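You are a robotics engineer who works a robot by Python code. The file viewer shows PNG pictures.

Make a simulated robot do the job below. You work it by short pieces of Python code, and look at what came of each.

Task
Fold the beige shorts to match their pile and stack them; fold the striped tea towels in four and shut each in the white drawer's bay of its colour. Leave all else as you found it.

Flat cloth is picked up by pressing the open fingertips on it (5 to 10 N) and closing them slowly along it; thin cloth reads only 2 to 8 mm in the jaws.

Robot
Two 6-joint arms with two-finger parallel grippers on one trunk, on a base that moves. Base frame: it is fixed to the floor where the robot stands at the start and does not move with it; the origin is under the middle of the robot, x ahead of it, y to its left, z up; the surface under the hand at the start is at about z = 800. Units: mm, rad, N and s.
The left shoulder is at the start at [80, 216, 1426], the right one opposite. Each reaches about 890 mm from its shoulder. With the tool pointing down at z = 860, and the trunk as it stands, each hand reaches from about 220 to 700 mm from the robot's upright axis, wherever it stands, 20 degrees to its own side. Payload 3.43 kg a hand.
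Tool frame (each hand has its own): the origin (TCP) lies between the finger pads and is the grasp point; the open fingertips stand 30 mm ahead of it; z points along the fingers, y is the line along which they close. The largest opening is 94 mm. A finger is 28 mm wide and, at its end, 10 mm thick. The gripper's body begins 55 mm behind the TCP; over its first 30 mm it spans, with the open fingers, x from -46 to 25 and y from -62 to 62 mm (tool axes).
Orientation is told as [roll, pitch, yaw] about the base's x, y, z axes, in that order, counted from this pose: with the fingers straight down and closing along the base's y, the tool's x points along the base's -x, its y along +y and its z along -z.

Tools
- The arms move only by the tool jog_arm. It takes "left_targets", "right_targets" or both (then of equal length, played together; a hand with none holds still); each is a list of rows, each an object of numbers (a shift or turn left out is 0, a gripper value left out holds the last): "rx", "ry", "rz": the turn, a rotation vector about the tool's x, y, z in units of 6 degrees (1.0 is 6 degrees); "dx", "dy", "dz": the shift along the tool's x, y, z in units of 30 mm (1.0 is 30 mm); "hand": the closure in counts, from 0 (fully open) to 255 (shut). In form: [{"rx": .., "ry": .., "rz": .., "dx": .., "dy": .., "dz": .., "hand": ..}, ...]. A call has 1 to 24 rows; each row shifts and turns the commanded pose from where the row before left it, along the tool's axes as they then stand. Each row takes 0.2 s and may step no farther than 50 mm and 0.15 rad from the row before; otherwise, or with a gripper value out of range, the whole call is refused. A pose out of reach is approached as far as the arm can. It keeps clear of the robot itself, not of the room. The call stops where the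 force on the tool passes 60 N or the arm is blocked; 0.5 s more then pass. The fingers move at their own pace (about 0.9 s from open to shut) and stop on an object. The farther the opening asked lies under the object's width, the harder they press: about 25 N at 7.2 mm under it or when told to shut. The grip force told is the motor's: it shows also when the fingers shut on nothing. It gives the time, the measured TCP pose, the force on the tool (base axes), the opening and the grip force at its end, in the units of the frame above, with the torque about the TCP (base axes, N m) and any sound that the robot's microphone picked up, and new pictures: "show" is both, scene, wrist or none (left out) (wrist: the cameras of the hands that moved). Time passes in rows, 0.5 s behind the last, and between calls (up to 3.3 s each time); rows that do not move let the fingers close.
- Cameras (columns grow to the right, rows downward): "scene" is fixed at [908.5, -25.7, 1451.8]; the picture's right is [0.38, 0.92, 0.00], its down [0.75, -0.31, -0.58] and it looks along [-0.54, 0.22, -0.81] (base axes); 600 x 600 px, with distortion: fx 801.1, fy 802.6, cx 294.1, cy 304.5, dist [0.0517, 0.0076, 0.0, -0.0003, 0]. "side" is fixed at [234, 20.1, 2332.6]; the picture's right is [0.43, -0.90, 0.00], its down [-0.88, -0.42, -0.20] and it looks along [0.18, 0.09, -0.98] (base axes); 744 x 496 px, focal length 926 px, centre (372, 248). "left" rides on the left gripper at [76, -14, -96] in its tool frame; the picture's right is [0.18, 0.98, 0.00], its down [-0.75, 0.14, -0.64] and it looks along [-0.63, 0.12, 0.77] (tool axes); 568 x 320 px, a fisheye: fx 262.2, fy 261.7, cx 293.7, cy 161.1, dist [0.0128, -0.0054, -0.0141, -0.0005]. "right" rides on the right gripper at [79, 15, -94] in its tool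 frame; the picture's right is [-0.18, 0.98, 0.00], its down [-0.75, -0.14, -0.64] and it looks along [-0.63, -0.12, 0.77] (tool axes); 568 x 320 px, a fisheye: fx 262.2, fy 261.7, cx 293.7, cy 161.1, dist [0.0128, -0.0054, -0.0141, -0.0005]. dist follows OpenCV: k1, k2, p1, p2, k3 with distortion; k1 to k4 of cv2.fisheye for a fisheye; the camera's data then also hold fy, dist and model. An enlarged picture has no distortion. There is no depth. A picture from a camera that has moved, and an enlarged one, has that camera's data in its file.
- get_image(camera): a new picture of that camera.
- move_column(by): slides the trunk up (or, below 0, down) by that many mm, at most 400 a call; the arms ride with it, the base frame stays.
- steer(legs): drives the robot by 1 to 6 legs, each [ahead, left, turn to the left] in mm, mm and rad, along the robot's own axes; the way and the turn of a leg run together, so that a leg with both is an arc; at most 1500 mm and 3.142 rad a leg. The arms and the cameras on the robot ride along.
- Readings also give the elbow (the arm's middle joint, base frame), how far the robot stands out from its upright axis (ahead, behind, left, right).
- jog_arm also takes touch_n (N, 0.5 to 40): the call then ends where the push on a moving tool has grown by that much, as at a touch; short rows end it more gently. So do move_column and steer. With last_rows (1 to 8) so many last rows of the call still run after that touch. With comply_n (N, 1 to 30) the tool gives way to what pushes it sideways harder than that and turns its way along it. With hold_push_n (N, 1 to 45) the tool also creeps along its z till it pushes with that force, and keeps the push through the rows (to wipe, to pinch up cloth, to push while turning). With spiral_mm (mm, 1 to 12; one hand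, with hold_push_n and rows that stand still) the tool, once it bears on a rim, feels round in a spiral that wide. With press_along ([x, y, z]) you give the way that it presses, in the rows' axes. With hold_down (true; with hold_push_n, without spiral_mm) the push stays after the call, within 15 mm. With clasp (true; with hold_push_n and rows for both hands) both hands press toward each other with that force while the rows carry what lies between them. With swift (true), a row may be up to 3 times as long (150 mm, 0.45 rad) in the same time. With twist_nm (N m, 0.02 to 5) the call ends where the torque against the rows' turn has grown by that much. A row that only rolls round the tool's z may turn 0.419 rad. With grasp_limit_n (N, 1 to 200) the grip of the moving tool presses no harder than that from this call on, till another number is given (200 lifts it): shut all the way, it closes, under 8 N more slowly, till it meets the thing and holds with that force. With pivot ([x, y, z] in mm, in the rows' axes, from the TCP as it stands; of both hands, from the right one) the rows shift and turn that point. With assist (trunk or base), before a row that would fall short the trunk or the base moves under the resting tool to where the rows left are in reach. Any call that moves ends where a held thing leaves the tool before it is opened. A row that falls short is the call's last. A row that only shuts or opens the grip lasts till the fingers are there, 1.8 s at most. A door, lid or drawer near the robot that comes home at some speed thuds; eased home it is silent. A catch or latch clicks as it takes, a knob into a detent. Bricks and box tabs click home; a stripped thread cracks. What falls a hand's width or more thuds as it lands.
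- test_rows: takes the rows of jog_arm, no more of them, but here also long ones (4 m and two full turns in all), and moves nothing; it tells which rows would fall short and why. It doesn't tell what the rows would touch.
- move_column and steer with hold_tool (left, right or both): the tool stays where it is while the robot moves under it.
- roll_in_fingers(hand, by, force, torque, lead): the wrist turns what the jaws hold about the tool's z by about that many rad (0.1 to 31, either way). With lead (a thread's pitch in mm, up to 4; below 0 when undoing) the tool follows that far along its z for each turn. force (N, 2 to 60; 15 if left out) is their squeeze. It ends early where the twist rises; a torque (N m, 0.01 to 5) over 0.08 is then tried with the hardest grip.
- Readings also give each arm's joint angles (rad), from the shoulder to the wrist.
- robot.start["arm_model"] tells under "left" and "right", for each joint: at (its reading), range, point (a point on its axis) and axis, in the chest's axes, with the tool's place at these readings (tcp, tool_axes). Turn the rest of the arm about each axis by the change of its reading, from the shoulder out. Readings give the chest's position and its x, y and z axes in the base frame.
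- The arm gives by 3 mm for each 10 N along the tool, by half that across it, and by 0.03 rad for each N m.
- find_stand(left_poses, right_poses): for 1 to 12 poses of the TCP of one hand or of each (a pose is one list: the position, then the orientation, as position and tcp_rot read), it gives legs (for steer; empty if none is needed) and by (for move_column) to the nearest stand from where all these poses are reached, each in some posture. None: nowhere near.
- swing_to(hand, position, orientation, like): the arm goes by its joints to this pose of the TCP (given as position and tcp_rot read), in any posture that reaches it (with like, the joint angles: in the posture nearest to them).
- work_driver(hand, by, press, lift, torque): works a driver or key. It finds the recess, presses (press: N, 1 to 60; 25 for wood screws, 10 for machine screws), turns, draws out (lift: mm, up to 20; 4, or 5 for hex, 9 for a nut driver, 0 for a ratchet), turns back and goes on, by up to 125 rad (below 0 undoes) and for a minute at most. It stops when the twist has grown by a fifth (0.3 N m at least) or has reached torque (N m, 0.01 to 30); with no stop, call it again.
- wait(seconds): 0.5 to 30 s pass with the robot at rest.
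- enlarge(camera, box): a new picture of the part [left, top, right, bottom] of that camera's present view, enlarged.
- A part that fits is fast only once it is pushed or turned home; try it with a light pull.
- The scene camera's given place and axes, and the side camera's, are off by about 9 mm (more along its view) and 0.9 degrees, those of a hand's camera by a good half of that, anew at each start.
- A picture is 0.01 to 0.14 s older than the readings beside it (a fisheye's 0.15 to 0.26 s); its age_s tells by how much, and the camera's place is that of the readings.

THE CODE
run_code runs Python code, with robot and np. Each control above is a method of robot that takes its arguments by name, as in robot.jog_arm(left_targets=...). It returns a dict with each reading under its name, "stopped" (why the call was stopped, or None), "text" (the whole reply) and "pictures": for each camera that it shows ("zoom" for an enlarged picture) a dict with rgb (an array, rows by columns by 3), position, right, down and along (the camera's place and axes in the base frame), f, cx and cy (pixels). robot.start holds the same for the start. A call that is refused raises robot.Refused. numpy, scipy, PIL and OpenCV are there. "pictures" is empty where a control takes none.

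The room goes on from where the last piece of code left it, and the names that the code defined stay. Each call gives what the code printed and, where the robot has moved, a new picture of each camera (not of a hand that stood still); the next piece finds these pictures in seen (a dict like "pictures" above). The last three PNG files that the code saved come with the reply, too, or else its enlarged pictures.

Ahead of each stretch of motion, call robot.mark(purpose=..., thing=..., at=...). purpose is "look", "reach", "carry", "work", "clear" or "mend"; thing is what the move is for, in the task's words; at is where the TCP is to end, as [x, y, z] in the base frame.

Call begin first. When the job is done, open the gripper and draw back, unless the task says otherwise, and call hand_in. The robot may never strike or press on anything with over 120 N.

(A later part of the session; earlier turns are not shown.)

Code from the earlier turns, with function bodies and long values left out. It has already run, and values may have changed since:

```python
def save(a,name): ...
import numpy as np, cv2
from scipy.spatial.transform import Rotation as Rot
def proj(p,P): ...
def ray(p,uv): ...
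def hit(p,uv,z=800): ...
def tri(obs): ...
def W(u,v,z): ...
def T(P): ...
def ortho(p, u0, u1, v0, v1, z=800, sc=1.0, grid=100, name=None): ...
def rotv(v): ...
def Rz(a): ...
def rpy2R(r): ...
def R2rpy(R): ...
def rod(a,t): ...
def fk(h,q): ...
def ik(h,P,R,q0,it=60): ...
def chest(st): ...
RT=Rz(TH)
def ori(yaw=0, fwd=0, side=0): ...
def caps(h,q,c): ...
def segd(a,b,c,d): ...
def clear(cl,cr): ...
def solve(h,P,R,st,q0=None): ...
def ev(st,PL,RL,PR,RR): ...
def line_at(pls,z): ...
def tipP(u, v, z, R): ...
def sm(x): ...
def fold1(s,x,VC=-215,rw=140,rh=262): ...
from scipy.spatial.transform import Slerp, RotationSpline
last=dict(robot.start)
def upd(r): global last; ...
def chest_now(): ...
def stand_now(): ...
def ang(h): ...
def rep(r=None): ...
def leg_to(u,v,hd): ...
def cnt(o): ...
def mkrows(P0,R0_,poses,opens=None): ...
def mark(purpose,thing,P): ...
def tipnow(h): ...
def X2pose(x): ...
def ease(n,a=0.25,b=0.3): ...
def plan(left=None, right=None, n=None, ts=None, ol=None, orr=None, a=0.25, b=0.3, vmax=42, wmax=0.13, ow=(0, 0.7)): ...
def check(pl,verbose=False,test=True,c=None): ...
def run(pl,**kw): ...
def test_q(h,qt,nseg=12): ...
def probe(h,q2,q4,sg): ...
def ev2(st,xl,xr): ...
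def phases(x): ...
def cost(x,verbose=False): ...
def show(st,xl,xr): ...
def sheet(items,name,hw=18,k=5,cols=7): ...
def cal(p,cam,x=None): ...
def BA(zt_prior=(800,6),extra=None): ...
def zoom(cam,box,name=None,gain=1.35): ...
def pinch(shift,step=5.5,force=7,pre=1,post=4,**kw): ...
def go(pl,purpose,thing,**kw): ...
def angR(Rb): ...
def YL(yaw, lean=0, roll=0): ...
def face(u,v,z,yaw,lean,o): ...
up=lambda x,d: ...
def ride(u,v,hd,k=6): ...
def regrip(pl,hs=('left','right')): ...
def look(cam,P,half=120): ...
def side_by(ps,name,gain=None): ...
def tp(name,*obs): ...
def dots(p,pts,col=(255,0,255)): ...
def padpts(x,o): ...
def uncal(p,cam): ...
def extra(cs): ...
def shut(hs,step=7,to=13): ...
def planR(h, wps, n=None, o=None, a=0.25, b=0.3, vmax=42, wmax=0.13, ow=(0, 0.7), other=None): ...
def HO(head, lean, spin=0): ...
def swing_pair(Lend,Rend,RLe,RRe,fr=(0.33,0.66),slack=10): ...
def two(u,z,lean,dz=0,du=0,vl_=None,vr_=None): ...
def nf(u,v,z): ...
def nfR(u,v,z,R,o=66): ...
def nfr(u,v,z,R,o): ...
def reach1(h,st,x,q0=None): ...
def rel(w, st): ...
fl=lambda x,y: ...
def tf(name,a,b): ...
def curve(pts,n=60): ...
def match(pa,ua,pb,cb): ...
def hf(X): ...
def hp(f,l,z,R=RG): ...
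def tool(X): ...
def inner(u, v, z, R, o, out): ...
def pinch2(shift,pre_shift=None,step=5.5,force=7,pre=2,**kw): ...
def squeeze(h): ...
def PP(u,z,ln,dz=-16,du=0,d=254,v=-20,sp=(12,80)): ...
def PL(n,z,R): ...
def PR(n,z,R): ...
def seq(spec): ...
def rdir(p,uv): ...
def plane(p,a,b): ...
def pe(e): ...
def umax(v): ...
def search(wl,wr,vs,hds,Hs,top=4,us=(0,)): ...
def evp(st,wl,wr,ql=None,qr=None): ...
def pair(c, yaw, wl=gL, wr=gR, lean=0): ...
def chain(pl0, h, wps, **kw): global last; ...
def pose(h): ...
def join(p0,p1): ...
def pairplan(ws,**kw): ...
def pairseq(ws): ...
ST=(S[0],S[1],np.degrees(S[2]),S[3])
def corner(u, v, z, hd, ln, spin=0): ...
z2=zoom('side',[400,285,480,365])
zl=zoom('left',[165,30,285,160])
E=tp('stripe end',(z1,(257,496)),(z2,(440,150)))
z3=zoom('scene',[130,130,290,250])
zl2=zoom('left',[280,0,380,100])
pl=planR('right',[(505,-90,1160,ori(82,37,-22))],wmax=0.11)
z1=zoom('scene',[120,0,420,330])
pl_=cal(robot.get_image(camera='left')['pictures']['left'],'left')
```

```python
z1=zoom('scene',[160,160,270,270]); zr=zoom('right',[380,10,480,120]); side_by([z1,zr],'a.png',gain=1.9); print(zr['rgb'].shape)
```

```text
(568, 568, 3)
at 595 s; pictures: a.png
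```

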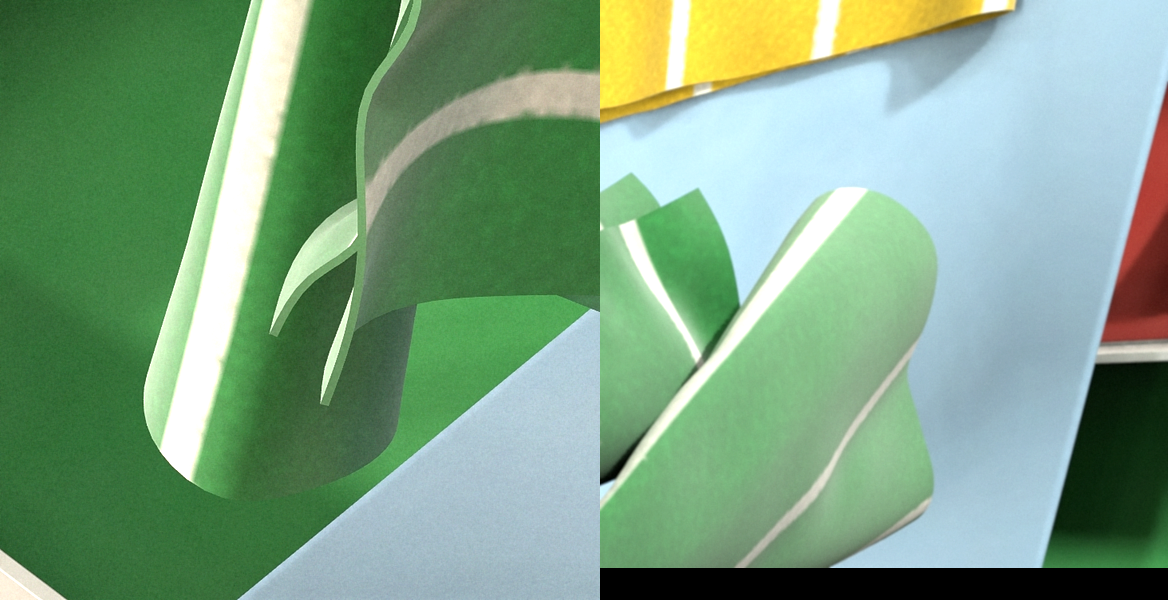

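```python
E=tp('stripe end',(z1,(178,467)),(zr,(852-600,188)))
print('right cam rim',[T(hit(zr,(x-600,y),E[2])).round(0).tolist() for x,y in [(812,205),(852,188),(900,205),(935,250),(932,310),(910,360)]])
print('scene rim',[T(hit(z1,uv,E[2])).round(0).tolist() for uv in [(145,410),(178,467),(250,500),(330,488),(392,440)]])
n1,o1=plane(z1,(178,467),(282,0)); n2,o2=plane(zr,(252,188),(125,345))
for z in (E[2],E[2]+25,E[2]+60,E[2]+100): print(T(np.linalg.solve(np.array([n1,n2,[0,0,1]]),[n1@o1,n2@o2,z])))
tp('corner A',(z1,(325,404)),(zr,(632-600,174))); tp('corner B',(z1,(273,334)),(zr,(698-600,188)))
```

```text
stripe end [ 468.8 -152.5  946.4] [1.1, 1.1]
right cam rim [[479.0, -149.0, 946.0], [469.0, -152.0, 946.0], [457.0, -145.0, 946.0], [446.0, -133.0, 946.0], [445.0, -117.0, 946.0], [448.0, -104.0, 946.0]]
scene rim [[456.0, -149.0, 946.0], [468.0, -153.0, 946.0], [481.0, -151.0, 946.0], [488.0, -141.0, 946.0], [489.0, -128.0, 946.0]]
[ 468.2 -153.3  946.4]
[ 468.9 -143.6  971.4]
[ 469.9 -130.1 1006.4]
[ 471.  -114.6 1046.4]
corner A [ 512.5 -159.  1000.7] [1.0, 1.0]
corner B [ 495.8 -153.1  997.4] [0.7, 0.7]
at 595 s; pictures: none, as the robot has not moved
```

```python
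RR0=pose('right')[1]; tr=tipnow('right')[:3]; D=np.array([-120,185,20.]); E2=E+D; print(E2)
hd=82; RG=HO(hd,66,0); ax=T(RG[:,2]*1000)/1000
Sg=np.array([468.9,-143.6,971.4])+D
pre=Sg-ax*55
pl=planR('left',[(290,-70,965,HO(-25,52,0)),(290,-105,990,HO(10,36,0)),(315,-95,1012,HO(52,48,0)),(*pre,RG)],
   other=('right',[(*(tr+[-5,45,5]),RR0),(*(tr+[-30,110,12]),RR0),(*(tr+[-80,165,18]),RR0),(*(tr+D),RR0)],None),wmax=0.14)
check(pl,verbose=True)
```

```text
[348.8  32.5 966.4]
0 201 {'left': [-0.09, -0.13, 0.0, 1.35, 1.58, -0.98, -1.88], 'right': [-0.42, 0.44, 0.0, 1.73, -0.77, -1.89, -1.0]}
1 193 {'left': [-0.11, -0.16, 0.0, 1.42, 1.51, -0.94, -1.79], 'right': [-0.43, 0.45, 0.0, 1.71, -0.77, -1.89, -1.0]}
2 179 {'left': [-0.15, -0.21, 0.0, 1.52, 1.38, -0.88, -1.65], 'right': [-0.44, 0.46, 0.0, 1.69, -0.77, -1.89, -0.99]}
3 161 {'left': [-0.2, -0.25, 0.0, 1.64, 1.18, -0.83, -1.43], 'right': [-0.45, 0.48, 0.0, 1.67, -0.77, -1.89, -0.97]}
4 142 {'left': [-0.28, -0.28, 0.0, 1.76, 0.93, -0.8, -1.15], 'right': [-0.46, 0.5, 0.0, 1.64, -0.77, -1.89, -0.96]}
5 122 {'left': [-0.37, -0.29, 0.0, 1.85, 0.65, -0.82, -0.84], 'right': [-0.48, 0.52, 0.0, 1.61, -0.77, -1.89, -0.94]}
6 102 {'left': [-0.48, -0.29, 0.0, 1.92, 0.39, -0.87, -0.53], 'right': [-0.5, 0.54, 0.0, 1.57, -0.78, -1.89, -0.92]}
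7 74 {'left': [-0.59, -0.27, 0.0, 1.97, 0.17, -0.95, -0.23], 'right': [-0.52, 0.57, 0.0, 1.53, -0.78, -1.89, -0.9]}
8 46 {'left': [-0.69, -0.24, 0.0, 1.99, -0.02, -1.05, 0.03], 'right': [-0.54, 0.59, 0.0, 1.49, -0.78, -1.9, -0.87]}
9 20 {'left': [-0.78, -0.2, 0.0, 1.99, -0.16, -1.15, 0.27], 'right': [-0.56, 0.62, 0.0, 1.46, -0.79, -1.9, -0.85]}
10 -4 {'left': [-0.85, -0.16, 0.0, 1.98, -0.28, -1.25, 0.47], 'right': [-0.58, 0.64, 0.0, 1.42, -0.79, -1.9, -0.82]}
11 -25 {'left': [-0.91, -0.12, 0.0, 1.96, -0.37, -1.33, 0.64], 'right': [-0.6, 0.66, 0.0, 1.39, -0.79, -1.91, -0.8]}
12 -36 {'left': [-0.95, -0.08, 0.0, 1.92, -0.46, -1.4, 0.8], 'right': [-0.62, 0.68, 0.0, 1.36, -0.79, -1.91, -0.78]}
13 -33 {'left': [-0.99, -0.04, 0.0, 1.88, -0.55, -1.46, 0.94], 'right': [-0.64, 0.69, 0.0, 1.33, -0.79, -1.92, -0.76]}
14 -20 {'left': [-1.02, 0.01, 0.0, 1.83, -0.63, -1.51, 1.07], 'right': [-0.66, 0.71, 0.0, 1.3, -0.79, -1.92, -0.73]}
15 1 {'left': [-1.05, 0.05, 0.0, 1.77, -0.72, -1.56, 1.2], 'right': [-0.68, 0.73, 0.0, 1.27, -0.8, -1.93, -0.71]}
16 18 {'left': [-1.07, 0.1, 0.0, 1.69, -0.8, -1.62, 1.31], 'right': [-0.7, 0.74, 0.0, 1.26, -0.8, -1.94, -0.69]}
17 31 {'left': [-1.08, 0.15, 0.0, 1.6, -0.87, -1.67, 1.42], 'right': [-0.72, 0.74, 0.0, 1.25, -0.8, -1.95, -0.68]}
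18 39 {'left': [-1.07, 0.2, 0.0, 1.5, -0.94, -1.71, 1.51], 'right': [-0.74, 0.75, 0.0, 1.24, -0.8, -1.96, -0.67]}
19 44 {'left': [-1.05, 0.25, 0.0, 1.4, -0.99, -1.75, 1.58], 'right': [-0.75, 0.75, 0.0, 1.24, -0.8, -1.96, -0.65]}
20 46 {'left': [-1.01, 0.29, 0.0, 1.3, -1.04, -1.77, 1.65], 'right': [-0.76, 0.75, 0.0, 1.23, -0.8, -1.97, -0.64]}
21 46 {'left': [-0.98, 0.33, 0.0, 1.21, -1.07, -1.79, 1.7], 'right': [-0.77, 0.76, 0.0, 1.23, -0.8, -1.98, -0.63]}
22 40 {'left': [-0.96, 0.37, 0.0, 1.14, -1.09, -1.8, 1.75], 'right': [-0.78, 0.76, 0.0, 1.22, -0.8, -1.98, -0.63]}
23 35 {'left': [-0.94, 0.39, 0.0, 1.09, -1.11, -1.8, 1.78], 'right': [-0.79, 0.76, 0.0, 1.22, -0.81, -1.98, -0.62]}
24 34 {'left': [-0.94, 0.39, 0.0, 1.08, -1.11, -1.8, 1.79], 'right': [-0.79, 0.76, 0.0, 1.22, -0.81, -1.98, -0.62]}
rows 25 step 17 turn 0.14 clear -36
  left {'err': 0.05, 'marg': 0.2, 'elbow': 1.08, 'wrist': 0.8, 'wallv': 465.84, 'wallu': 601.73, 'lowarm': 863.9, 'dq': 0.31} [-0.94, 0.39, 0.0, 1.08, -1.11, -1.8, 1.79]
  right {'err': 0.03, 'marg': 0.02, 'elbow': 1.22, 'wrist': 1.89, 'wallv': 395.07, 'wallu': 480.7, 'lowarm': 1134.5, 'dq': 0.04} [-0.79, 0.76, 0.0, 1.22, -0.81, -1.98, -0.62]
at 595 s; pictures: none, as the robot has not moved
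```

```python
D=np.array([-100,180,8.]); E2=E+D; Sg=np.array([468.9,-143.6,971.4])+D; pre=Sg-ax*55; RR1=ori(82,39,-19)
sl=Slerp([0,1],Rot.from_matrix([RR0,RR1])); f_=lambda x: sl(x).as_matrix()
pl=planR('left',[(285,-65,915,HO(-25,55,0)),(285,-95,895,HO(12,42,0)),(315,-90,940,HO(55,54,0)),(*pre,RG)],
   other=('right',[(*(tr+[-3,45,2]),f_(.2)),(*(tr+[-20,110,4]),f_(.5)),(*(tr+[-62,162,7]),f_(.8)),(*(tr+D),RR1)],None),n=24)
cm,w=check(pl,test=False)
print([T(P+30*R[:,2]).round(0).tolist() for P,R in pl['poses']['left']][::2])
print([T(P+30*R[:,2]).round(0).tolist() for P,R in pl['poses']['right']][::2])
if cm>20 and pl['mw']<0.149:
    r=go(pl,'mend','green tea towel',at='left')
    zl=zoom('left',[190,0,420,200]); zr=zoom('right',[340,0,500,150]); side_by([zl,zr],'a.png',gain=1.9)
```

```text
rows 24 step 23 turn 0.14 clear 5
  left {'err': 0.05, 'marg': 0.25, 'elbow': 0.89, 'wrist': 0.64, 'wallv': 466.0, 'wallu': 581.74, 'lowarm': 862.05, 'dq': 0.4} [-0.93, 0.48, 0.0, 0.89, -1.1, -1.76, 1.87]
  right {'err': 0.05, 'marg': 0.1, 'elbow': 1.26, 'wrist': 1.86, 'wallv': 410.84, 'wallu': 480.73, 'lowarm': 1134.54, 'dq': 0.04} [-0.76, 0.71, 0.0, 1.26, -0.8, -1.91, -0.6]
[[314.0, -36.0, 943.0], [303.0, -45.0, 934.0], [289.0, -59.0, 920.0], [282.0, -73.0, 909.0], [281.0, -86.0, 900.0], [284.0, -95.0, 895.0], [292.0, -96.0, 900.0], [302.0, -95.0, 916.0], [313.0, -91.0, 936.0], [328.0, -72.0, 960.0], [348.0, -38.0, 985.0], [360.0, -16.0, 1000.0]]
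[[505.0, -88.0, 1160.0], [505.0, -76.0, 1161.0], [504.0, -55.0, 1162.0], [500.0, -30.0, 1162.0], [495.0, -5.0, 1163.0], [487.0, 18.0, 1164.0], [475.0, 38.0, 1165.0], [462.0, 57.0, 1166.0], [446.0, 71.0, 1167.0], [429.0, 80.0, 1167.0], [414.0, 86.0, 1168.0], [406.0, 90.0, 1168.0]]
at 595 s; pictures: none, as the robot has not moved
```

```python
def worst(pl):
    c=chest_now(); q={h:np.array(last[h+'_joint angles']) for h in ('left','right')}; cp={h:caps(h,q[h],c) for h in q}
    for i in range(pl['n']):
        for h in pl['poses']: q[h],_,_,cp[h]=solve(h,*pl['poses'][h][i],c,q[h])
        d=[(segd(a,b,c_,d_)-r1-r2,j,k) for j,(a,b,r1) in enumerate(cp['left']) for k,(c_,d_,r2) in enumerate(cp['right'])]
        m=min(d); print(i,round(m[0]),m[1:],'Lel',T(cp['left'][0][1]).round(0),'Lwr',T(cp['left'][3][0]).round(0),'Rel',T(cp['right'][0][1]).round(0),'Rwr',T(cp['right'][3][0]).round(0))
worst(pl)
```

```text
0 203 (4, 1) Lel [-137.  -17. 1134.] Lwr [124.  95. 986.] Rel [ 192. -243. 1187.] Rwr [ 364.  -18. 1334.]
1 199 (4, 1) Lel [-146.  -20. 1135.] Lwr [120.  87. 994.] Rel [ 193. -240. 1188.] Rwr [ 364.  -13. 1335.]
2 192 (4, 1) Lel [-160.  -25. 1136.] Lwr [ 114.   75. 1005.] Rel [ 194. -235. 1191.] Rwr [ 364.   -6. 1335.]
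3 184 (4, 1) Lel [-175.  -27. 1138.] Lwr [ 110.   58. 1020.] Rel [ 195. -230. 1194.] Rwr [ 363.    3. 1335.]
4 176 (4, 1) Lel [-187.  -25. 1139.] Lwr [ 109.   37. 1037.] Rel [ 196. -223. 1198.] Rwr [ 362.   14. 1336.]
5 167 (4, 1) Lel [-194.  -20. 1140.] Lwr [ 111.   14. 1051.] Rel [ 197. -216. 1203.] Rwr [ 360.   25. 1336.]
6 149 (3, 1) Lel [-196.  -12. 1141.] Lwr [ 114.  -13. 1061.] Rel [ 198. -208. 1208.] Rwr [ 357.   37. 1336.]
7 129 (3, 1) Lel [-193.   -5. 1140.] Lwr [ 116.  -41. 1067.] Rel [ 198. -200. 1213.] Rwr [ 355.   49. 1337.]
8 112 (3, 1) Lel [-184.    1. 1139.] Lwr [ 120.  -70. 1069.] Rel [ 198. -193. 1218.] Rwr [ 351.   62. 1337.]
9 96 (3, 0) Lel [-172.    3. 1137.] Lwr [ 124.  -97. 1070.] Rel [ 197. -185. 1223.] Rwr [ 347.   73. 1337.]
10 85 (3, 0) Lel [-158.    1. 1136.] Lwr [ 130. -122. 1070.] Rel [ 196. -179. 1228.] Rwr [ 342.   83. 1338.]
11 79 (3, 0) Lel [-143.   -4. 1134.] Lwr [ 137. -144. 1070.] Rel [ 194. -173. 1232.] Rwr [ 337.   93. 1338.]
12 76 (3, 0) Lel [-128.  -12. 1134.] Lwr [ 145. -166. 1070.] Rel [ 193. -168. 1236.] Rwr [ 330.  102. 1338.]
13 77 (3, 0) Lel [-112.  -22. 1134.] Lwr [ 155. -186. 1072.] Rel [ 190. -162. 1240.] Rwr [ 324.  111. 1339.]
14 81 (3, 0) Lel [ -95.  -33. 1136.] Lwr [ 168. -205. 1074.] Rel [ 188. -157. 1243.] Rwr [ 317.  120. 1339.]
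15 85 (2, 0) Lel [ -77.  -47. 1139.] Lwr [ 182. -224. 1076.] Rel [ 184. -152. 1246.] Rwr [ 309.  127. 1340.]
16 83 (2, 0) Lel [ -57.  -61. 1144.] Lwr [ 199. -240. 1078.] Rel [ 181. -149. 1248.] Rwr [ 300.  133. 1340.]
17 77 (2, 0) Lel [ -36.  -75. 1151.] Lwr [ 220. -253. 1079.] Rel [ 176. -147. 1248.] Rwr [ 291.  137. 1340.]
18 65 (2, 0) Lel [ -14.  -86. 1160.] Lwr [ 246. -255. 1082.] Rel [ 172. -145. 1248.] Rwr [ 282.  140. 1340.]
19 52 (2, 0) Lel [   7.  -92. 1169.] Lwr [ 273. -250. 1086.] Rel [ 168. -144. 1248.] Rwr [ 274.  144. 1341.]
20 34 (1, 0) Lel [  27.  -95. 1178.] Lwr [ 297. -241. 1091.] Rel [ 165. -142. 1248.] Rwr [ 267.  146. 1341.]
21 19 (1, 0) Lel [  42.  -97. 1187.] Lwr [ 316. -233. 1094.] Rel [ 163. -141. 1248.] Rwr [ 262.  148. 1341.]
22 9 (1, 0) Lel [  52.  -97. 1192.] Lwr [ 328. -228. 1097.] Rel [ 162. -141. 1249.] Rwr [ 258.  150. 1341.]
23 5 (1, 0) Lel [  56.  -97. 1195.] Lwr [ 332. -226. 1097.] Rel [ 161. -140. 1249.] Rwr [ 257.  150. 1341.]
at 595 s; pictures: none, as the robot has not moved
```

```python
D=np.array([-115,190,-8.]); E2=E+D; Sg=np.array([468.9,-143.6,971.4])+D
hd=76; RG=HO(hd,68,0); ax=T(RG[:,2]*1000)/1000; pre=Sg-ax*42
pl=planR('left',[(285,-65,912,HO(-25,55,0)),(280,-90,890,HO(12,42,0)),(303,-75,925,HO(52,55,0)),(*pre,RG)],
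   other=('right',[(*(tr+[-3,48,-2]),f_(.2)),(*(tr+[-20,115,-4]),f_(.5)),(*(tr+[-68,172,-7]),f_(.8)),(*(tr+D),RR1)],None),n=24)
cm,w=check(pl,test=False)
pe(evp((*ST[:3],1498),(*(Sg+ax*28),RG),(*(tr+D),RR1),np.array([-0.93,0.48,0,0.89,-1.1,-1.76,1.87]),np.array([-0.76,0.71,0,1.26,-0.8,-1.91,-0.6])))
if cm>20 and pl['mw']<0.149 and w['right']['marg']>0.04:
    r=go(pl,'mend','green tea towel',at='left')
    zl=zoom('left',[190,0,420,200]); zr=zoom('right',[340,0,500,150]); side_by([zl,zr],'a.png',gain=1.9)
```

```text
rows 24 step 23 turn 0.13 clear 47
  left {'err': 0.04, 'marg': 0.35, 'elbow': 1.02, 'wrist': 0.64, 'wallv': 465.96, 'wallu': 610.08, 'lowarm': 861.89, 'dq': 0.38} [-0.92, 0.34, 0.0, 1.02, -1.16, -1.66, 1.83]
  right {'err': 0.04, 'marg': 0.12, 'elbow': 1.2, 'wrist': 1.83, 'wallv': 400.84, 'wallu': 480.73, 'lowarm': 1134.53, 'dq': 0.04} [-0.79, 0.72, 0.0, 1.21, -0.79, -1.89, -0.54]
{'err': 0.0, 'marg': 0.12, 'elb': 0.91, 'clear': 53.78, 'low': 1000.91, 'inw': 0.79} [-0.78, 0.35, 0.0, 0.91, -1.19, -1.49, 1.87] [-0.79, 0.72, 0.0, 1.21, -0.79, -1.89, -0.54]
rows 24 step 23 turn 0.13 clear 47
  left {'err': 0.04, 'marg': 0.35, 'elbow': 1.02, 'wrist': 0.64, 'wallv': 465.96, 'wallu': 610.08, 'lowarm': 861.89, 'dq': 0.38} [-0.92, 0.34, 0.0, 1.02, -1.16, -1.66, 1.83]
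  right {'err': 0.04, 'marg': 0.12, 'elbow': 1.2, 'wrist': 1.83, 'wallv': 400.84, 'wallu': 480.73, 'lowarm': 1134.53, 'dq': 0.04} [-0.79, 0.72, 0.0, 1.21, -0.79, -1.89, -0.54]
NOT RUN: left hand would fall short: row 16, 17, 18, 20, 21, 22, 23, 24 (row 16: the arm would meet the robot's body; short by 9.0 mm and 0.122 rad; another posture of the arm reaches the last pose; with assist the robot looks for a place from which the rows are in reach)
at 598 s; pictures: scene, side, a.png
```

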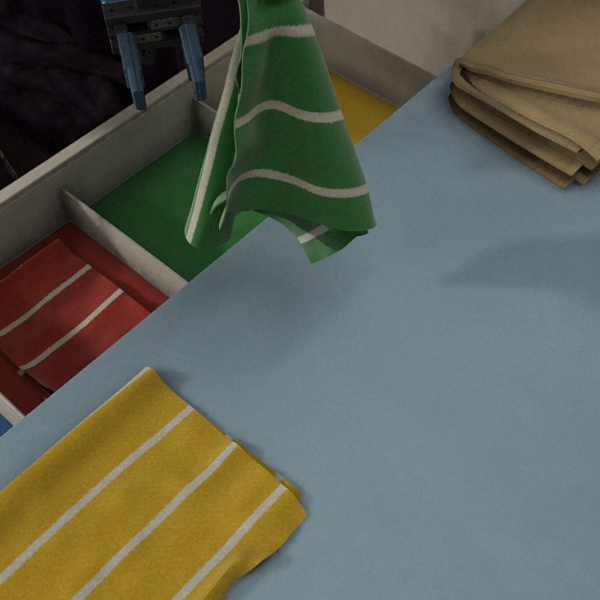

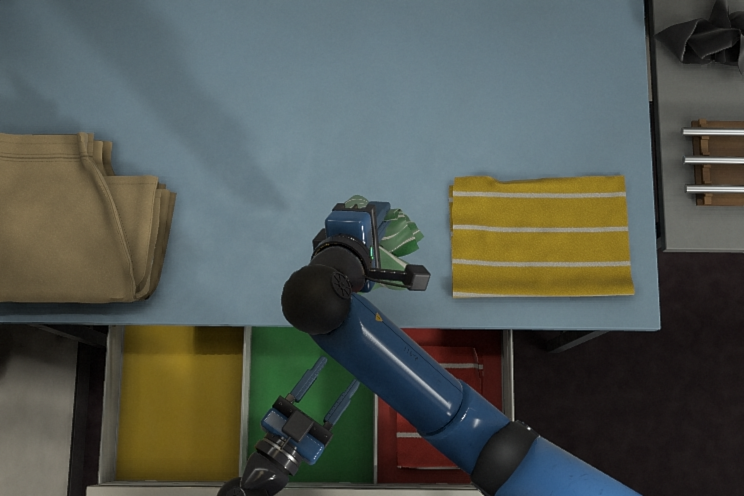

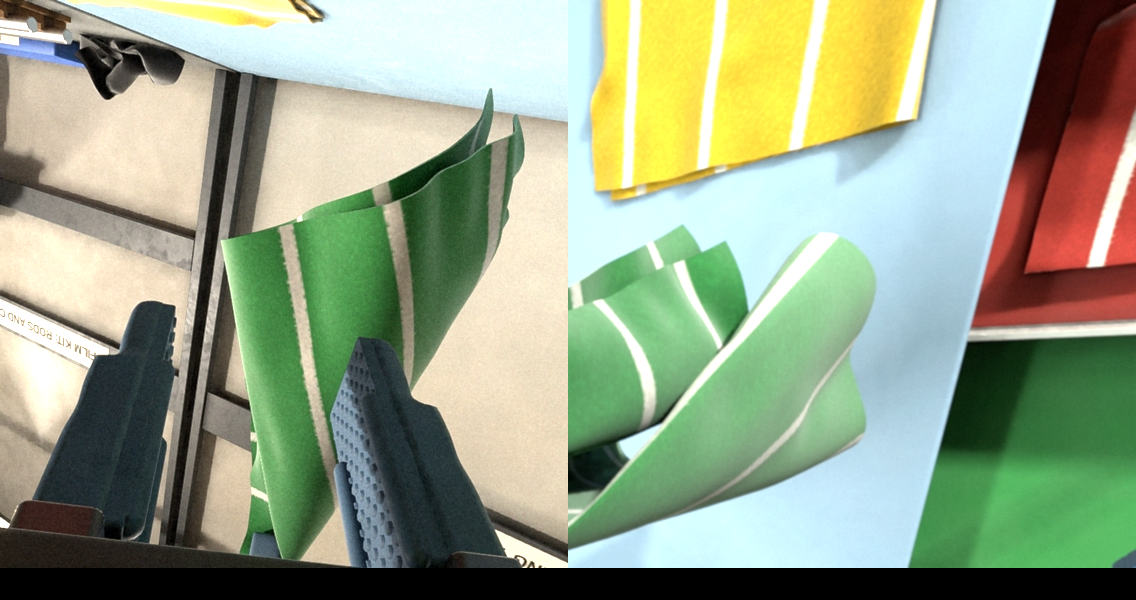

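```python
S_rel=np.array([468.9,-143.6,971.4])-tr
res=[]
for tu in (360,400,440,480):
  for tv in (80,120,160,200):
    for tz in (1150,1180):
      for psi in (0,-10,-20):
        M=Rz(np.radians(psi)); tip=np.array([tu,tv,tz]); Rr_=RT@M@RT.T@RR1; Sg=tip+M@S_rel
        RG=HO(78+psi,65,0); ax=T(RG[:,2]*1000)/1000
        e1=evp((*ST[:3],1498),(*(Sg-ax*35),RG),(*tip,Rr_),np.array([-0.8,0.4,0,1,-1.1,-1.6,1.8]),np.array([-0.76,0.71,0,1.26,-0.8,-1.91,-0.6]))
        if e1['err']>1 or e1['marg']<0.03 or e1['clear']<25: continue
        e2=evp((*ST[:3],1498),(*(Sg+ax*30),RG),(*tip,Rr_),e1['ql'],e1['qr'])
        if e2['err']>1 or e2['elb']<0.35: continue
        res.append((e1['inw'],(tu,tv,tz,psi),e1))
res.sort(key=lambda x:x[0])
for a,b,e1 in res[:10]: print(b,end=' '); pe(e1)
```

```text
(480, 160, 1180, 0) {'err': 0.0, 'marg': 0.42, 'elb': 0.47, 'clear': 81.58, 'low': 1065.55, 'inw': 0.72} [-0.72, 0.6, 0.0, 0.72, -1.14, -1.48, 1.8] [-0.68, 1.14, 0.0, 0.47, -0.75, -1.59, -0.39]
(440, 160, 1180, 0) {'err': 0.05, 'marg': 0.3, 'elb': 0.69, 'clear': 93.4, 'low': 1065.55, 'inw': 0.74} [-0.74, 0.43, 0.0, 1.01, -1.13, -1.55, 1.71] [-0.74, 1.03, 0.0, 0.69, -0.75, -1.71, -0.43]
(440, 160, 1150, 0) {'err': 0.03, 'marg': 0.37, 'elb': 0.59, 'clear': 82.54, 'low': 1035.57, 'inw': 0.74} [-0.74, 0.47, 0.0, 0.85, -1.14, -1.5, 1.82] [-0.74, 1.03, 0.0, 0.59, -0.75, -1.64, -0.36]
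(440, 120, 1180, -20) {'err': 0.01, 'marg': 0.2, 'elb': 0.4, 'clear': 152.93, 'low': 1058.23, 'inw': 0.78} [-0.78, 0.13, 0.0, 1.44, -1.12, -1.32, 1.46] [-0.7, 1.17, 0.0, 0.4, -0.71, -1.81, -0.09]
(480, 120, 1150, -10) {'err': 0.03, 'marg': 0.34, 'elb': 0.5, 'clear': 120.25, 'low': 1035.55, 'inw': 0.79} [-0.79, 0.45, 0.0, 0.88, -1.16, -1.39, 1.76] [-0.66, 1.07, 0.0, 0.5, -0.74, -1.67, -0.26]
(480, 120, 1180, -10) {'err': 0.05, 'marg': 0.26, 'elb': 0.62, 'clear': 128.36, 'low': 1065.56, 'inw': 0.79} [-0.79, 0.41, 0.0, 1.03, -1.15, -1.44, 1.65] [-0.66, 1.06, 0.0, 0.62, -0.75, -1.75, -0.34]
(400, 160, 1180, -10) {'err': 0.0, 'marg': 0.24, 'elb': 0.45, 'clear': 152.93, 'low': 1058.58, 'inw': 0.79} [-0.75, 0.13, 0.0, 1.43, -1.13, -1.45, 1.52] [-0.79, 1.15, 0.0, 0.45, -0.73, -1.77, -0.17]
(400, 160, 1180, 0) {'err': 0.01, 'marg': 0.21, 'elb': 0.82, 'clear': 104.64, 'low': 1065.55, 'inw': 0.8} [-0.76, 0.3, 0.0, 1.21, -1.13, -1.6, 1.65] [-0.8, 0.96, 0.0, 0.82, -0.76, -1.8, -0.43]
(400, 160, 1150, 0) {'err': 0.02, 'marg': 0.27, 'elb': 0.75, 'clear': 96.78, 'low': 1035.55, 'inw': 0.8} [-0.76, 0.32, 0.0, 1.08, -1.13, -1.55, 1.75] [-0.8, 0.95, 0.0, 0.75, -0.75, -1.74, -0.37]
(440, 120, 1180, -10) {'err': 0.01, 'marg': 0.16, 'elb': 0.8, 'clear': 120.52, 'low': 1065.55, 'inw': 0.81} [-0.81, 0.29, 0.0, 1.23, -1.14, -1.49, 1.6] [-0.71, 0.97, 0.0, 0.8, -0.77, -1.85, -0.36]
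at 598 s; pictures: none, as the robot has not moved
```

```python
psi=-4; M=Rz(np.radians(psi)); tip=np.array([450,155,1175.]); RR2=RT@M@RT.T@RR1; Sg=tip+M@S_rel
hd=76; RG=HO(hd,66,0); ax=T(RG[:,2]*1000)/1000; pre=Sg-ax*42; print(Sg,pre)
sl=Slerp([0,1],Rot.from_matrix([RR0,RR2])); D=tip-tr
pl=planR('left',[(300,-30,915,HO(-25,55,0)),(315,-15,898,HO(12,42,0)),(355,0,935,HO(50,54,0)),(*pre,RG)],
   other=('right',[(*(tr+D*[0,.27,.2]),f_(.2)),(*(tr+D*[.2,.6,.5]),f_(.5)),(*(tr+D*[.6,.9,.8]),f_(.8)),(*tip,RR2)],None),n=24)
cm,w=check(pl,test=False)
if cm>20 and pl['mw']<0.149 and w['right']['marg']>0.04:
    r=go(pl,'mend','green tea towel',at='left')
    if r:
        zl=zoom('left',[190,0,420,200]); zr=zoom('right',[340,0,500,150]); side_by([zl,zr],'a.png',gain=1.9)
```

```text
[409.9 103.3 986.5] [ 400.7   66.1 1003.6]
rows 24 step 22 turn 0.13 clear 112
  left {'err': 0.05, 'marg': 0.48, 'elbow': 0.99, 'wrist': 0.73, 'wallv': 464.58, 'wallu': 553.49, 'lowarm': 861.98, 'dq': 0.3} [-0.76, 0.43, 0.0, 0.99, -1.15, -1.53, 1.72]
  right {'err': 0.04, 'marg': 0.12, 'elbow': 0.54, 'wrist': 1.68, 'wallv': 336.4, 'wallu': 479.88, 'lowarm': 1134.89, 'dq': 0.09} [-0.72, 1.09, 0.0, 0.54, -0.75, -1.68, -0.33]
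rows 24 step 22 turn 0.13 clear 112
  left {'err': 0.05, 'marg': 0.48, 'elbow': 0.99, 'wrist': 0.73, 'wallv': 464.58, 'wallu': 553.49, 'lowarm': 861.98, 'dq': 0.3} [-0.76, 0.43, 0.0, 0.99, -1.15, -1.53, 1.72]
  right {'err': 0.04, 'marg': 0.12, 'elbow': 0.54, 'wrist': 1.68, 'wallv': 336.4, 'wallu': 479.88, 'lowarm': 1134.89, 'dq': 0.09} [-0.72, 1.09, 0.0, 0.54, -0.75, -1.68, -0.33]
stopped: None
t 607.0 stand u -95 v -240 hd 28.2 H 1498
left tip [ 400.3   66.5 1004.4] ang [84.3 12.9 65.3] F [-1.6  0.8  0.5] open 47.8 grip 0.0 q [-0.759, 0.424, 0.0, 1.002, -1.154, -1.529, 1.714]
right tip [ 449.5  154.8 1176. ] ang [ 77.4  37.8 -21.7] F [-1.2 -3.3 -2. ] open 6.2 grip 25.4 q [-0.723, 1.079, 0.0, 0.574, -0.749, -1.693, -0.346]
at 607 s; pictures: scene, right, left, side, a.png
```

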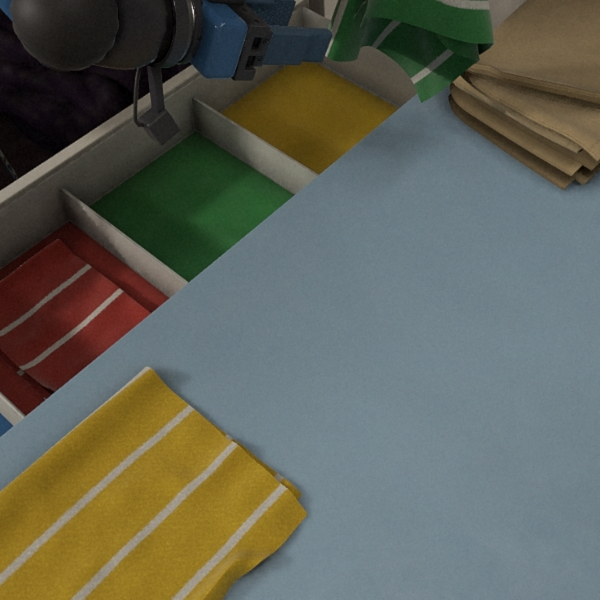

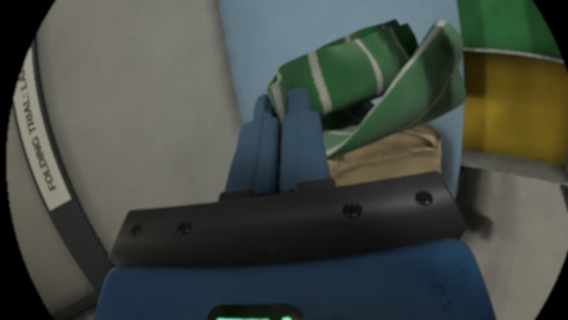

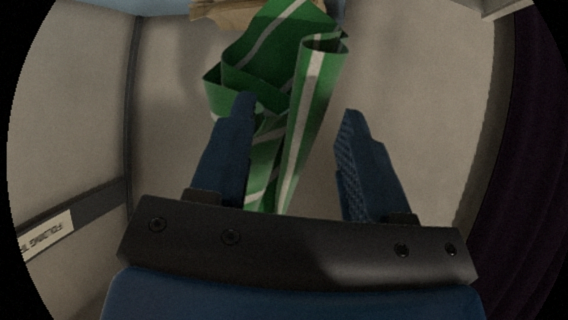

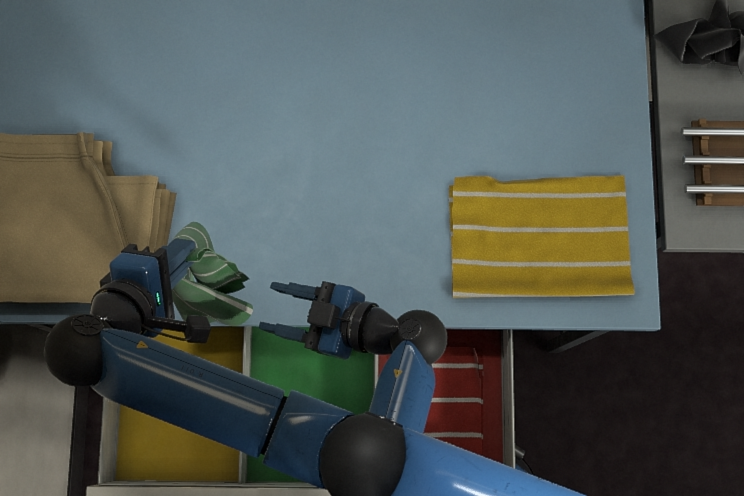

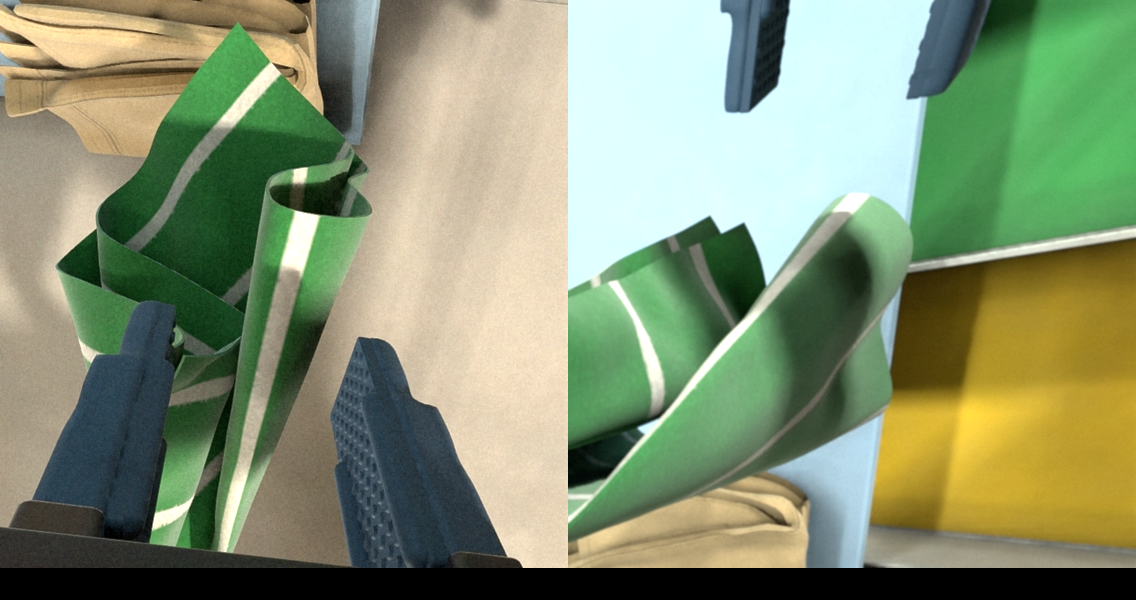

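```python
zl=zoom('left',[260,10,380,130]); zr=zoom('right',[385,0,485,100]); side_by([zl,zr],'a.png',gain=1.9)
```

```text
at 611 s; pictures: a.png
```

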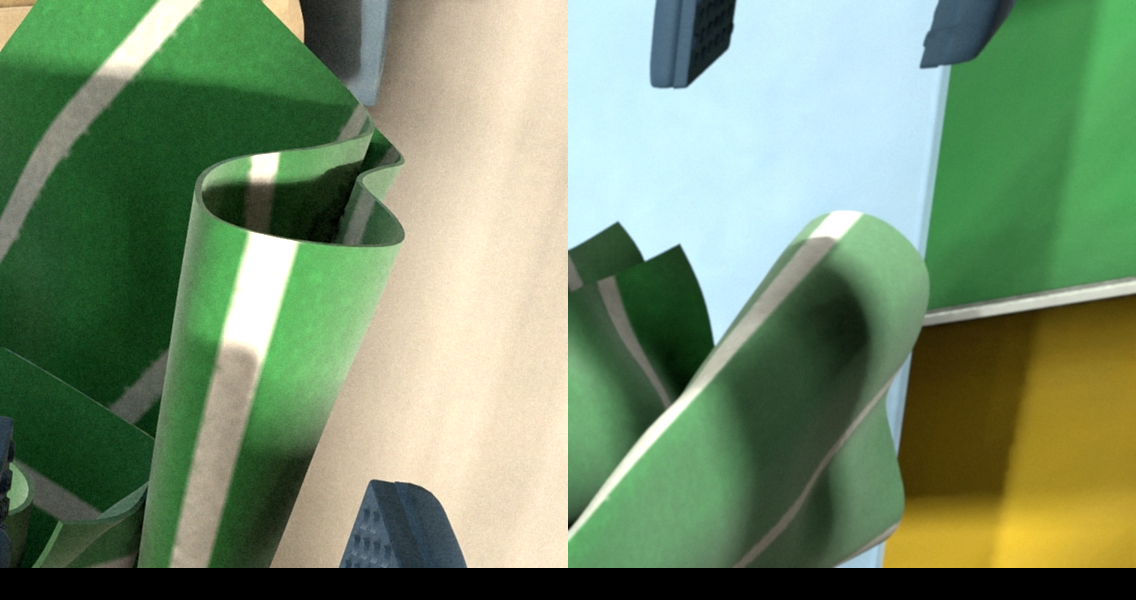

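```python
E=tp('stripe end',(zl,(274,236)),(zr,(847-568,211)))
n1,o1=plane(zl,(274,236),(192,560)); n2,o2=plane(zr,(279,211),(150,356))
SL=[T(np.linalg.solve(np.array([n1,n2,[0,0,1]]),[n1@o1,n2@o2,z])) for z in (E[2],E[2]+25,E[2]+60)]; print(SL)
tp('near side',(zl,(402,238)),(zr,(928-568,290))); tp('near stripe1',(zl,(372,195)),(zr,(905-568,365)))
for z in (E[2]-4,E[2],E[2]-8): print(z,[T(hit(zl,uv,z)).round(0).tolist() for uv in [(197,187),(215,218),(274,236),(340,246),(402,238),(372,195),(265,153)]])
tp('corner B',(zl,(25,465)),(zr,(680-568,245)))
rep()
```

```text
stripe end [400.1  96.7 959.4] [3.0, 3.0]
[array([396.4,  89.6, 959.4]), array([399.2,  99.1, 984.4]), array([ 403.2,  112.5, 1019.4])]
near side [379.8 121.2 952.4] [2.6, 2.6]
near stripe1 [385.5 141.4 941.9] [1.3, 1.3]
955.4237531776103 [[409.0, 87.0, 955.0], [409.0, 110.0, 955.0], [399.0, 118.0, 955.0], [387.0, 118.0, 955.0], [377.0, 102.0, 955.0], [383.0, 76.0, 955.0], [397.0, 62.0, 955.0]]
959.4237531776103 [[405.0, 67.0, 959.0], [405.0, 86.0, 959.0], [397.0, 94.0, 959.0], [387.0, 93.0, 959.0], [378.0, 80.0, 959.0], [383.0, 57.0, 959.0], [395.0, 44.0, 959.0]]
951.4237531776103 [[413.0, 108.0, 951.0], [413.0, 133.0, 951.0], [402.0, 143.0, 951.0], [388.0, 142.0, 951.0], [377.0, 125.0, 951.0], [383.0, 95.0, 951.0], [399.0, 79.0, 951.0]]
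corner B [ 434.2   98.7 1001.6] [1.2, 1.2]
t 607.0 stand u -95 v -240 hd 28.2 H 1498
left tip [ 400.3   66.5 1004.4] ang [84.3 12.9 65.3] F [-1.6  0.8  0.5] open 47.8 grip 0.0 q [-0.759, 0.424, 0.0, 1.002, -1.154, -1.529, 1.714]
right tip [ 449.5  154.8 1176. ] ang [ 77.4  37.8 -21.7] F [-1.2 -3.3 -2. ] open 6.2 grip 25.4 q [-0.723, 1.079, 0.0, 0.574, -0.749, -1.693, -0.346]
at 611 s; pictures: none, as the robot has not moved
```

```python
RG=HO(89,67,0); ax=T(RG[:,2]*1000)/1000; N=np.array([398,101,982.])
pl0=planR('left',[(*(N-ax*16),HO(86,67,0)),(*(N+ax*28),RG)],n=8,o=44,ow=(0,0.4),a=0.2,b=0.4)
for r_ in pl0['rows']['left']:
    if 'hand' in r_: r_['hand']=int(cnt(44))
pe_=pl0['poses']['left'][-1]
pl1=dict(poses={'left':[pe_]*6},rows={'left':[{'hand':int(cnt(o))} for o in (36,28,20,13)]+[{'dx':0.0},{'dx':0.0}]},n=6,mx=0,mw=0)
pl=join(pl0,pl1)
r=go(pl,'mend','green tea towel')
zl=zoom('left',[240,30,370,160]); zr=zoom('right',[370,0,485,110]); side_by([zl,zr],'a.png',gain=2.1)
```

```text
rows 14 step 15 turn 0.05 clear 9
  left {'err': 0.03, 'marg': 0.25, 'elbow': 0.29, 'wrist': 1.47, 'wallv': 464.03, 'wallu': 533.26, 'lowarm': 921.3, 'dq': 0.11} [-0.64, 0.75, 0.0, 0.29, -1.16, -1.47, 2.11]
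stopped: None
t 618.4 stand u -95 v -240 hd 28.2 H 1498
left tip [398.5 126.5 971. ] ang [89.5  1.  67.2] F [-1.7  1.1  1.3] open 12.2 grip 1.5 q [-0.642, 0.742, 0.0, 0.295, -1.164, -1.475, 2.11]
right tip [ 449.7  154.8 1175.8] ang [ 77.4  37.7 -21.7] F [-0.5 -1.6 -0.7] open 6.2 grip 24.7 q [-0.723, 1.079, 0.0, 0.574, -0.749, -1.693, -0.346]
at 619 s; pictures: scene, left, side, a.png
```

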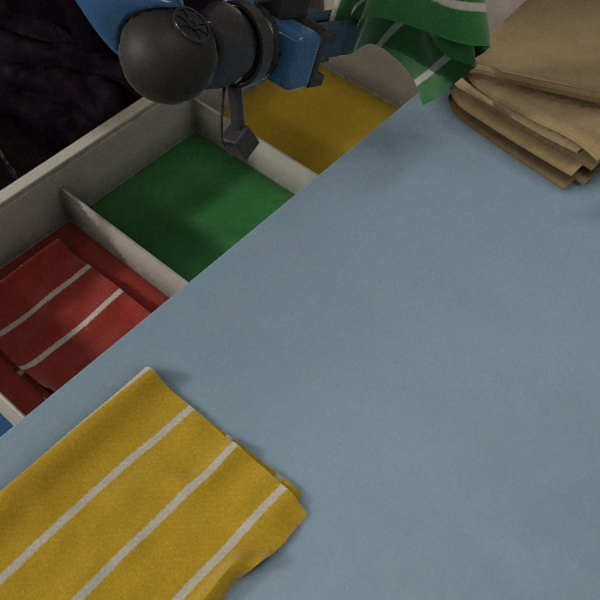

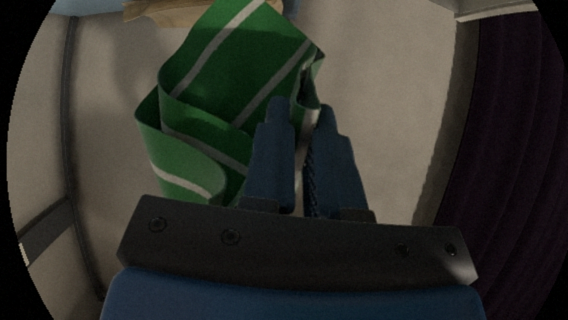

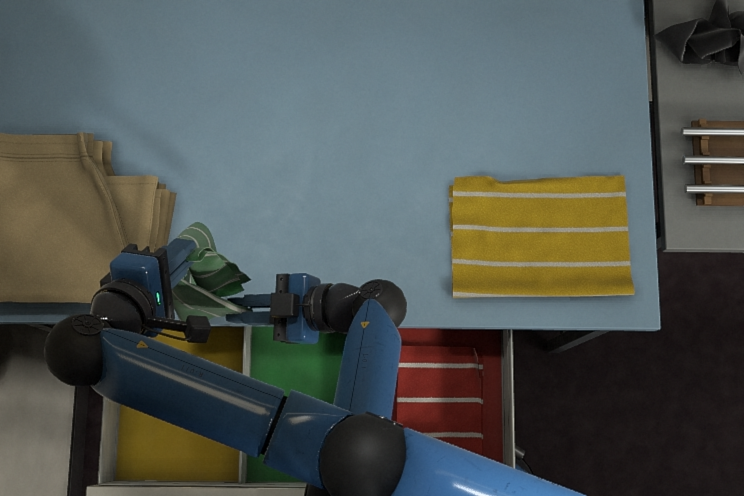

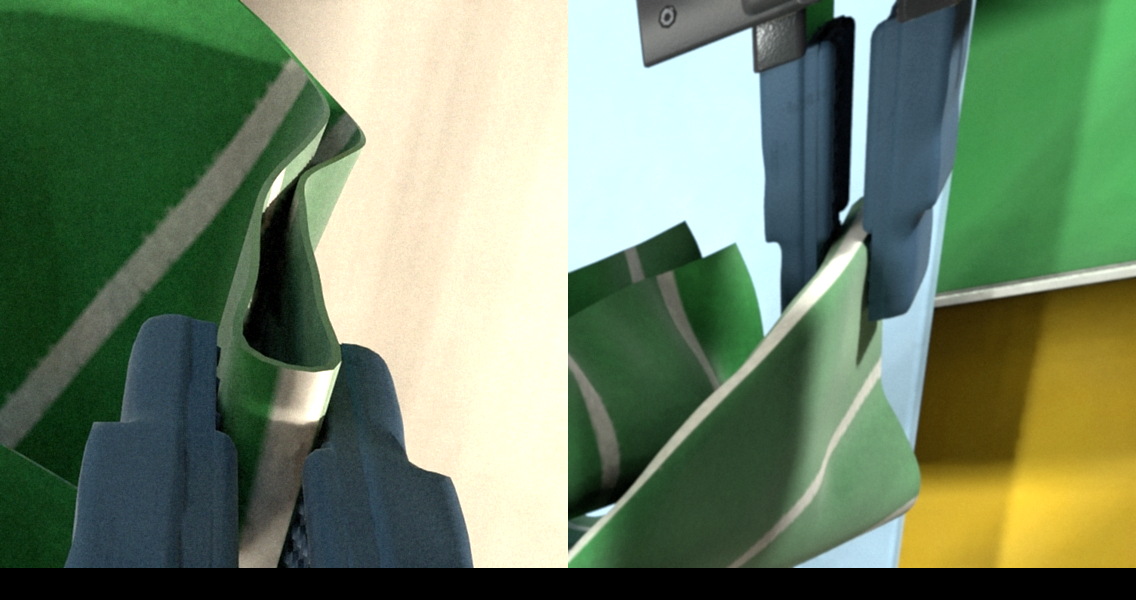

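```python
r=upd(robot.jog_arm(left_targets=[{'hand':255}])); print(last['left_opening'],last['left_grip_force'])
if last['left_grip_force']<16 or last['left_opening']>8: squeeze('left')
rep()
zl=zoom('left',[240,30,370,160]); zr=zoom('right',[370,0,485,110]); side_by([zl,zr],'a.png',gain=2.1)
```

```text
10.1 24.6
left 10.1 20.7 624.3
t 624.3 stand u -95 v -240 hd 28.2 H 1498
left tip [398.2 126.5 971.3] ang [89.4  0.9 67.2] F [-1.  -0.7  0.8] open 10.1 grip 20.7 q [-0.641, 0.737, 0.0, 0.305, -1.162, -1.478, 2.101]
right tip [ 449.8  154.7 1175.7] ang [ 77.4  37.7 -21.7] F [-1.7 -3.5  0.5] open 6.2 grip 25.2 q [-0.723, 1.079, 0.0, 0.574, -0.749, -1.693, -0.346]
at 625 s; pictures: scene, side, a.png
```

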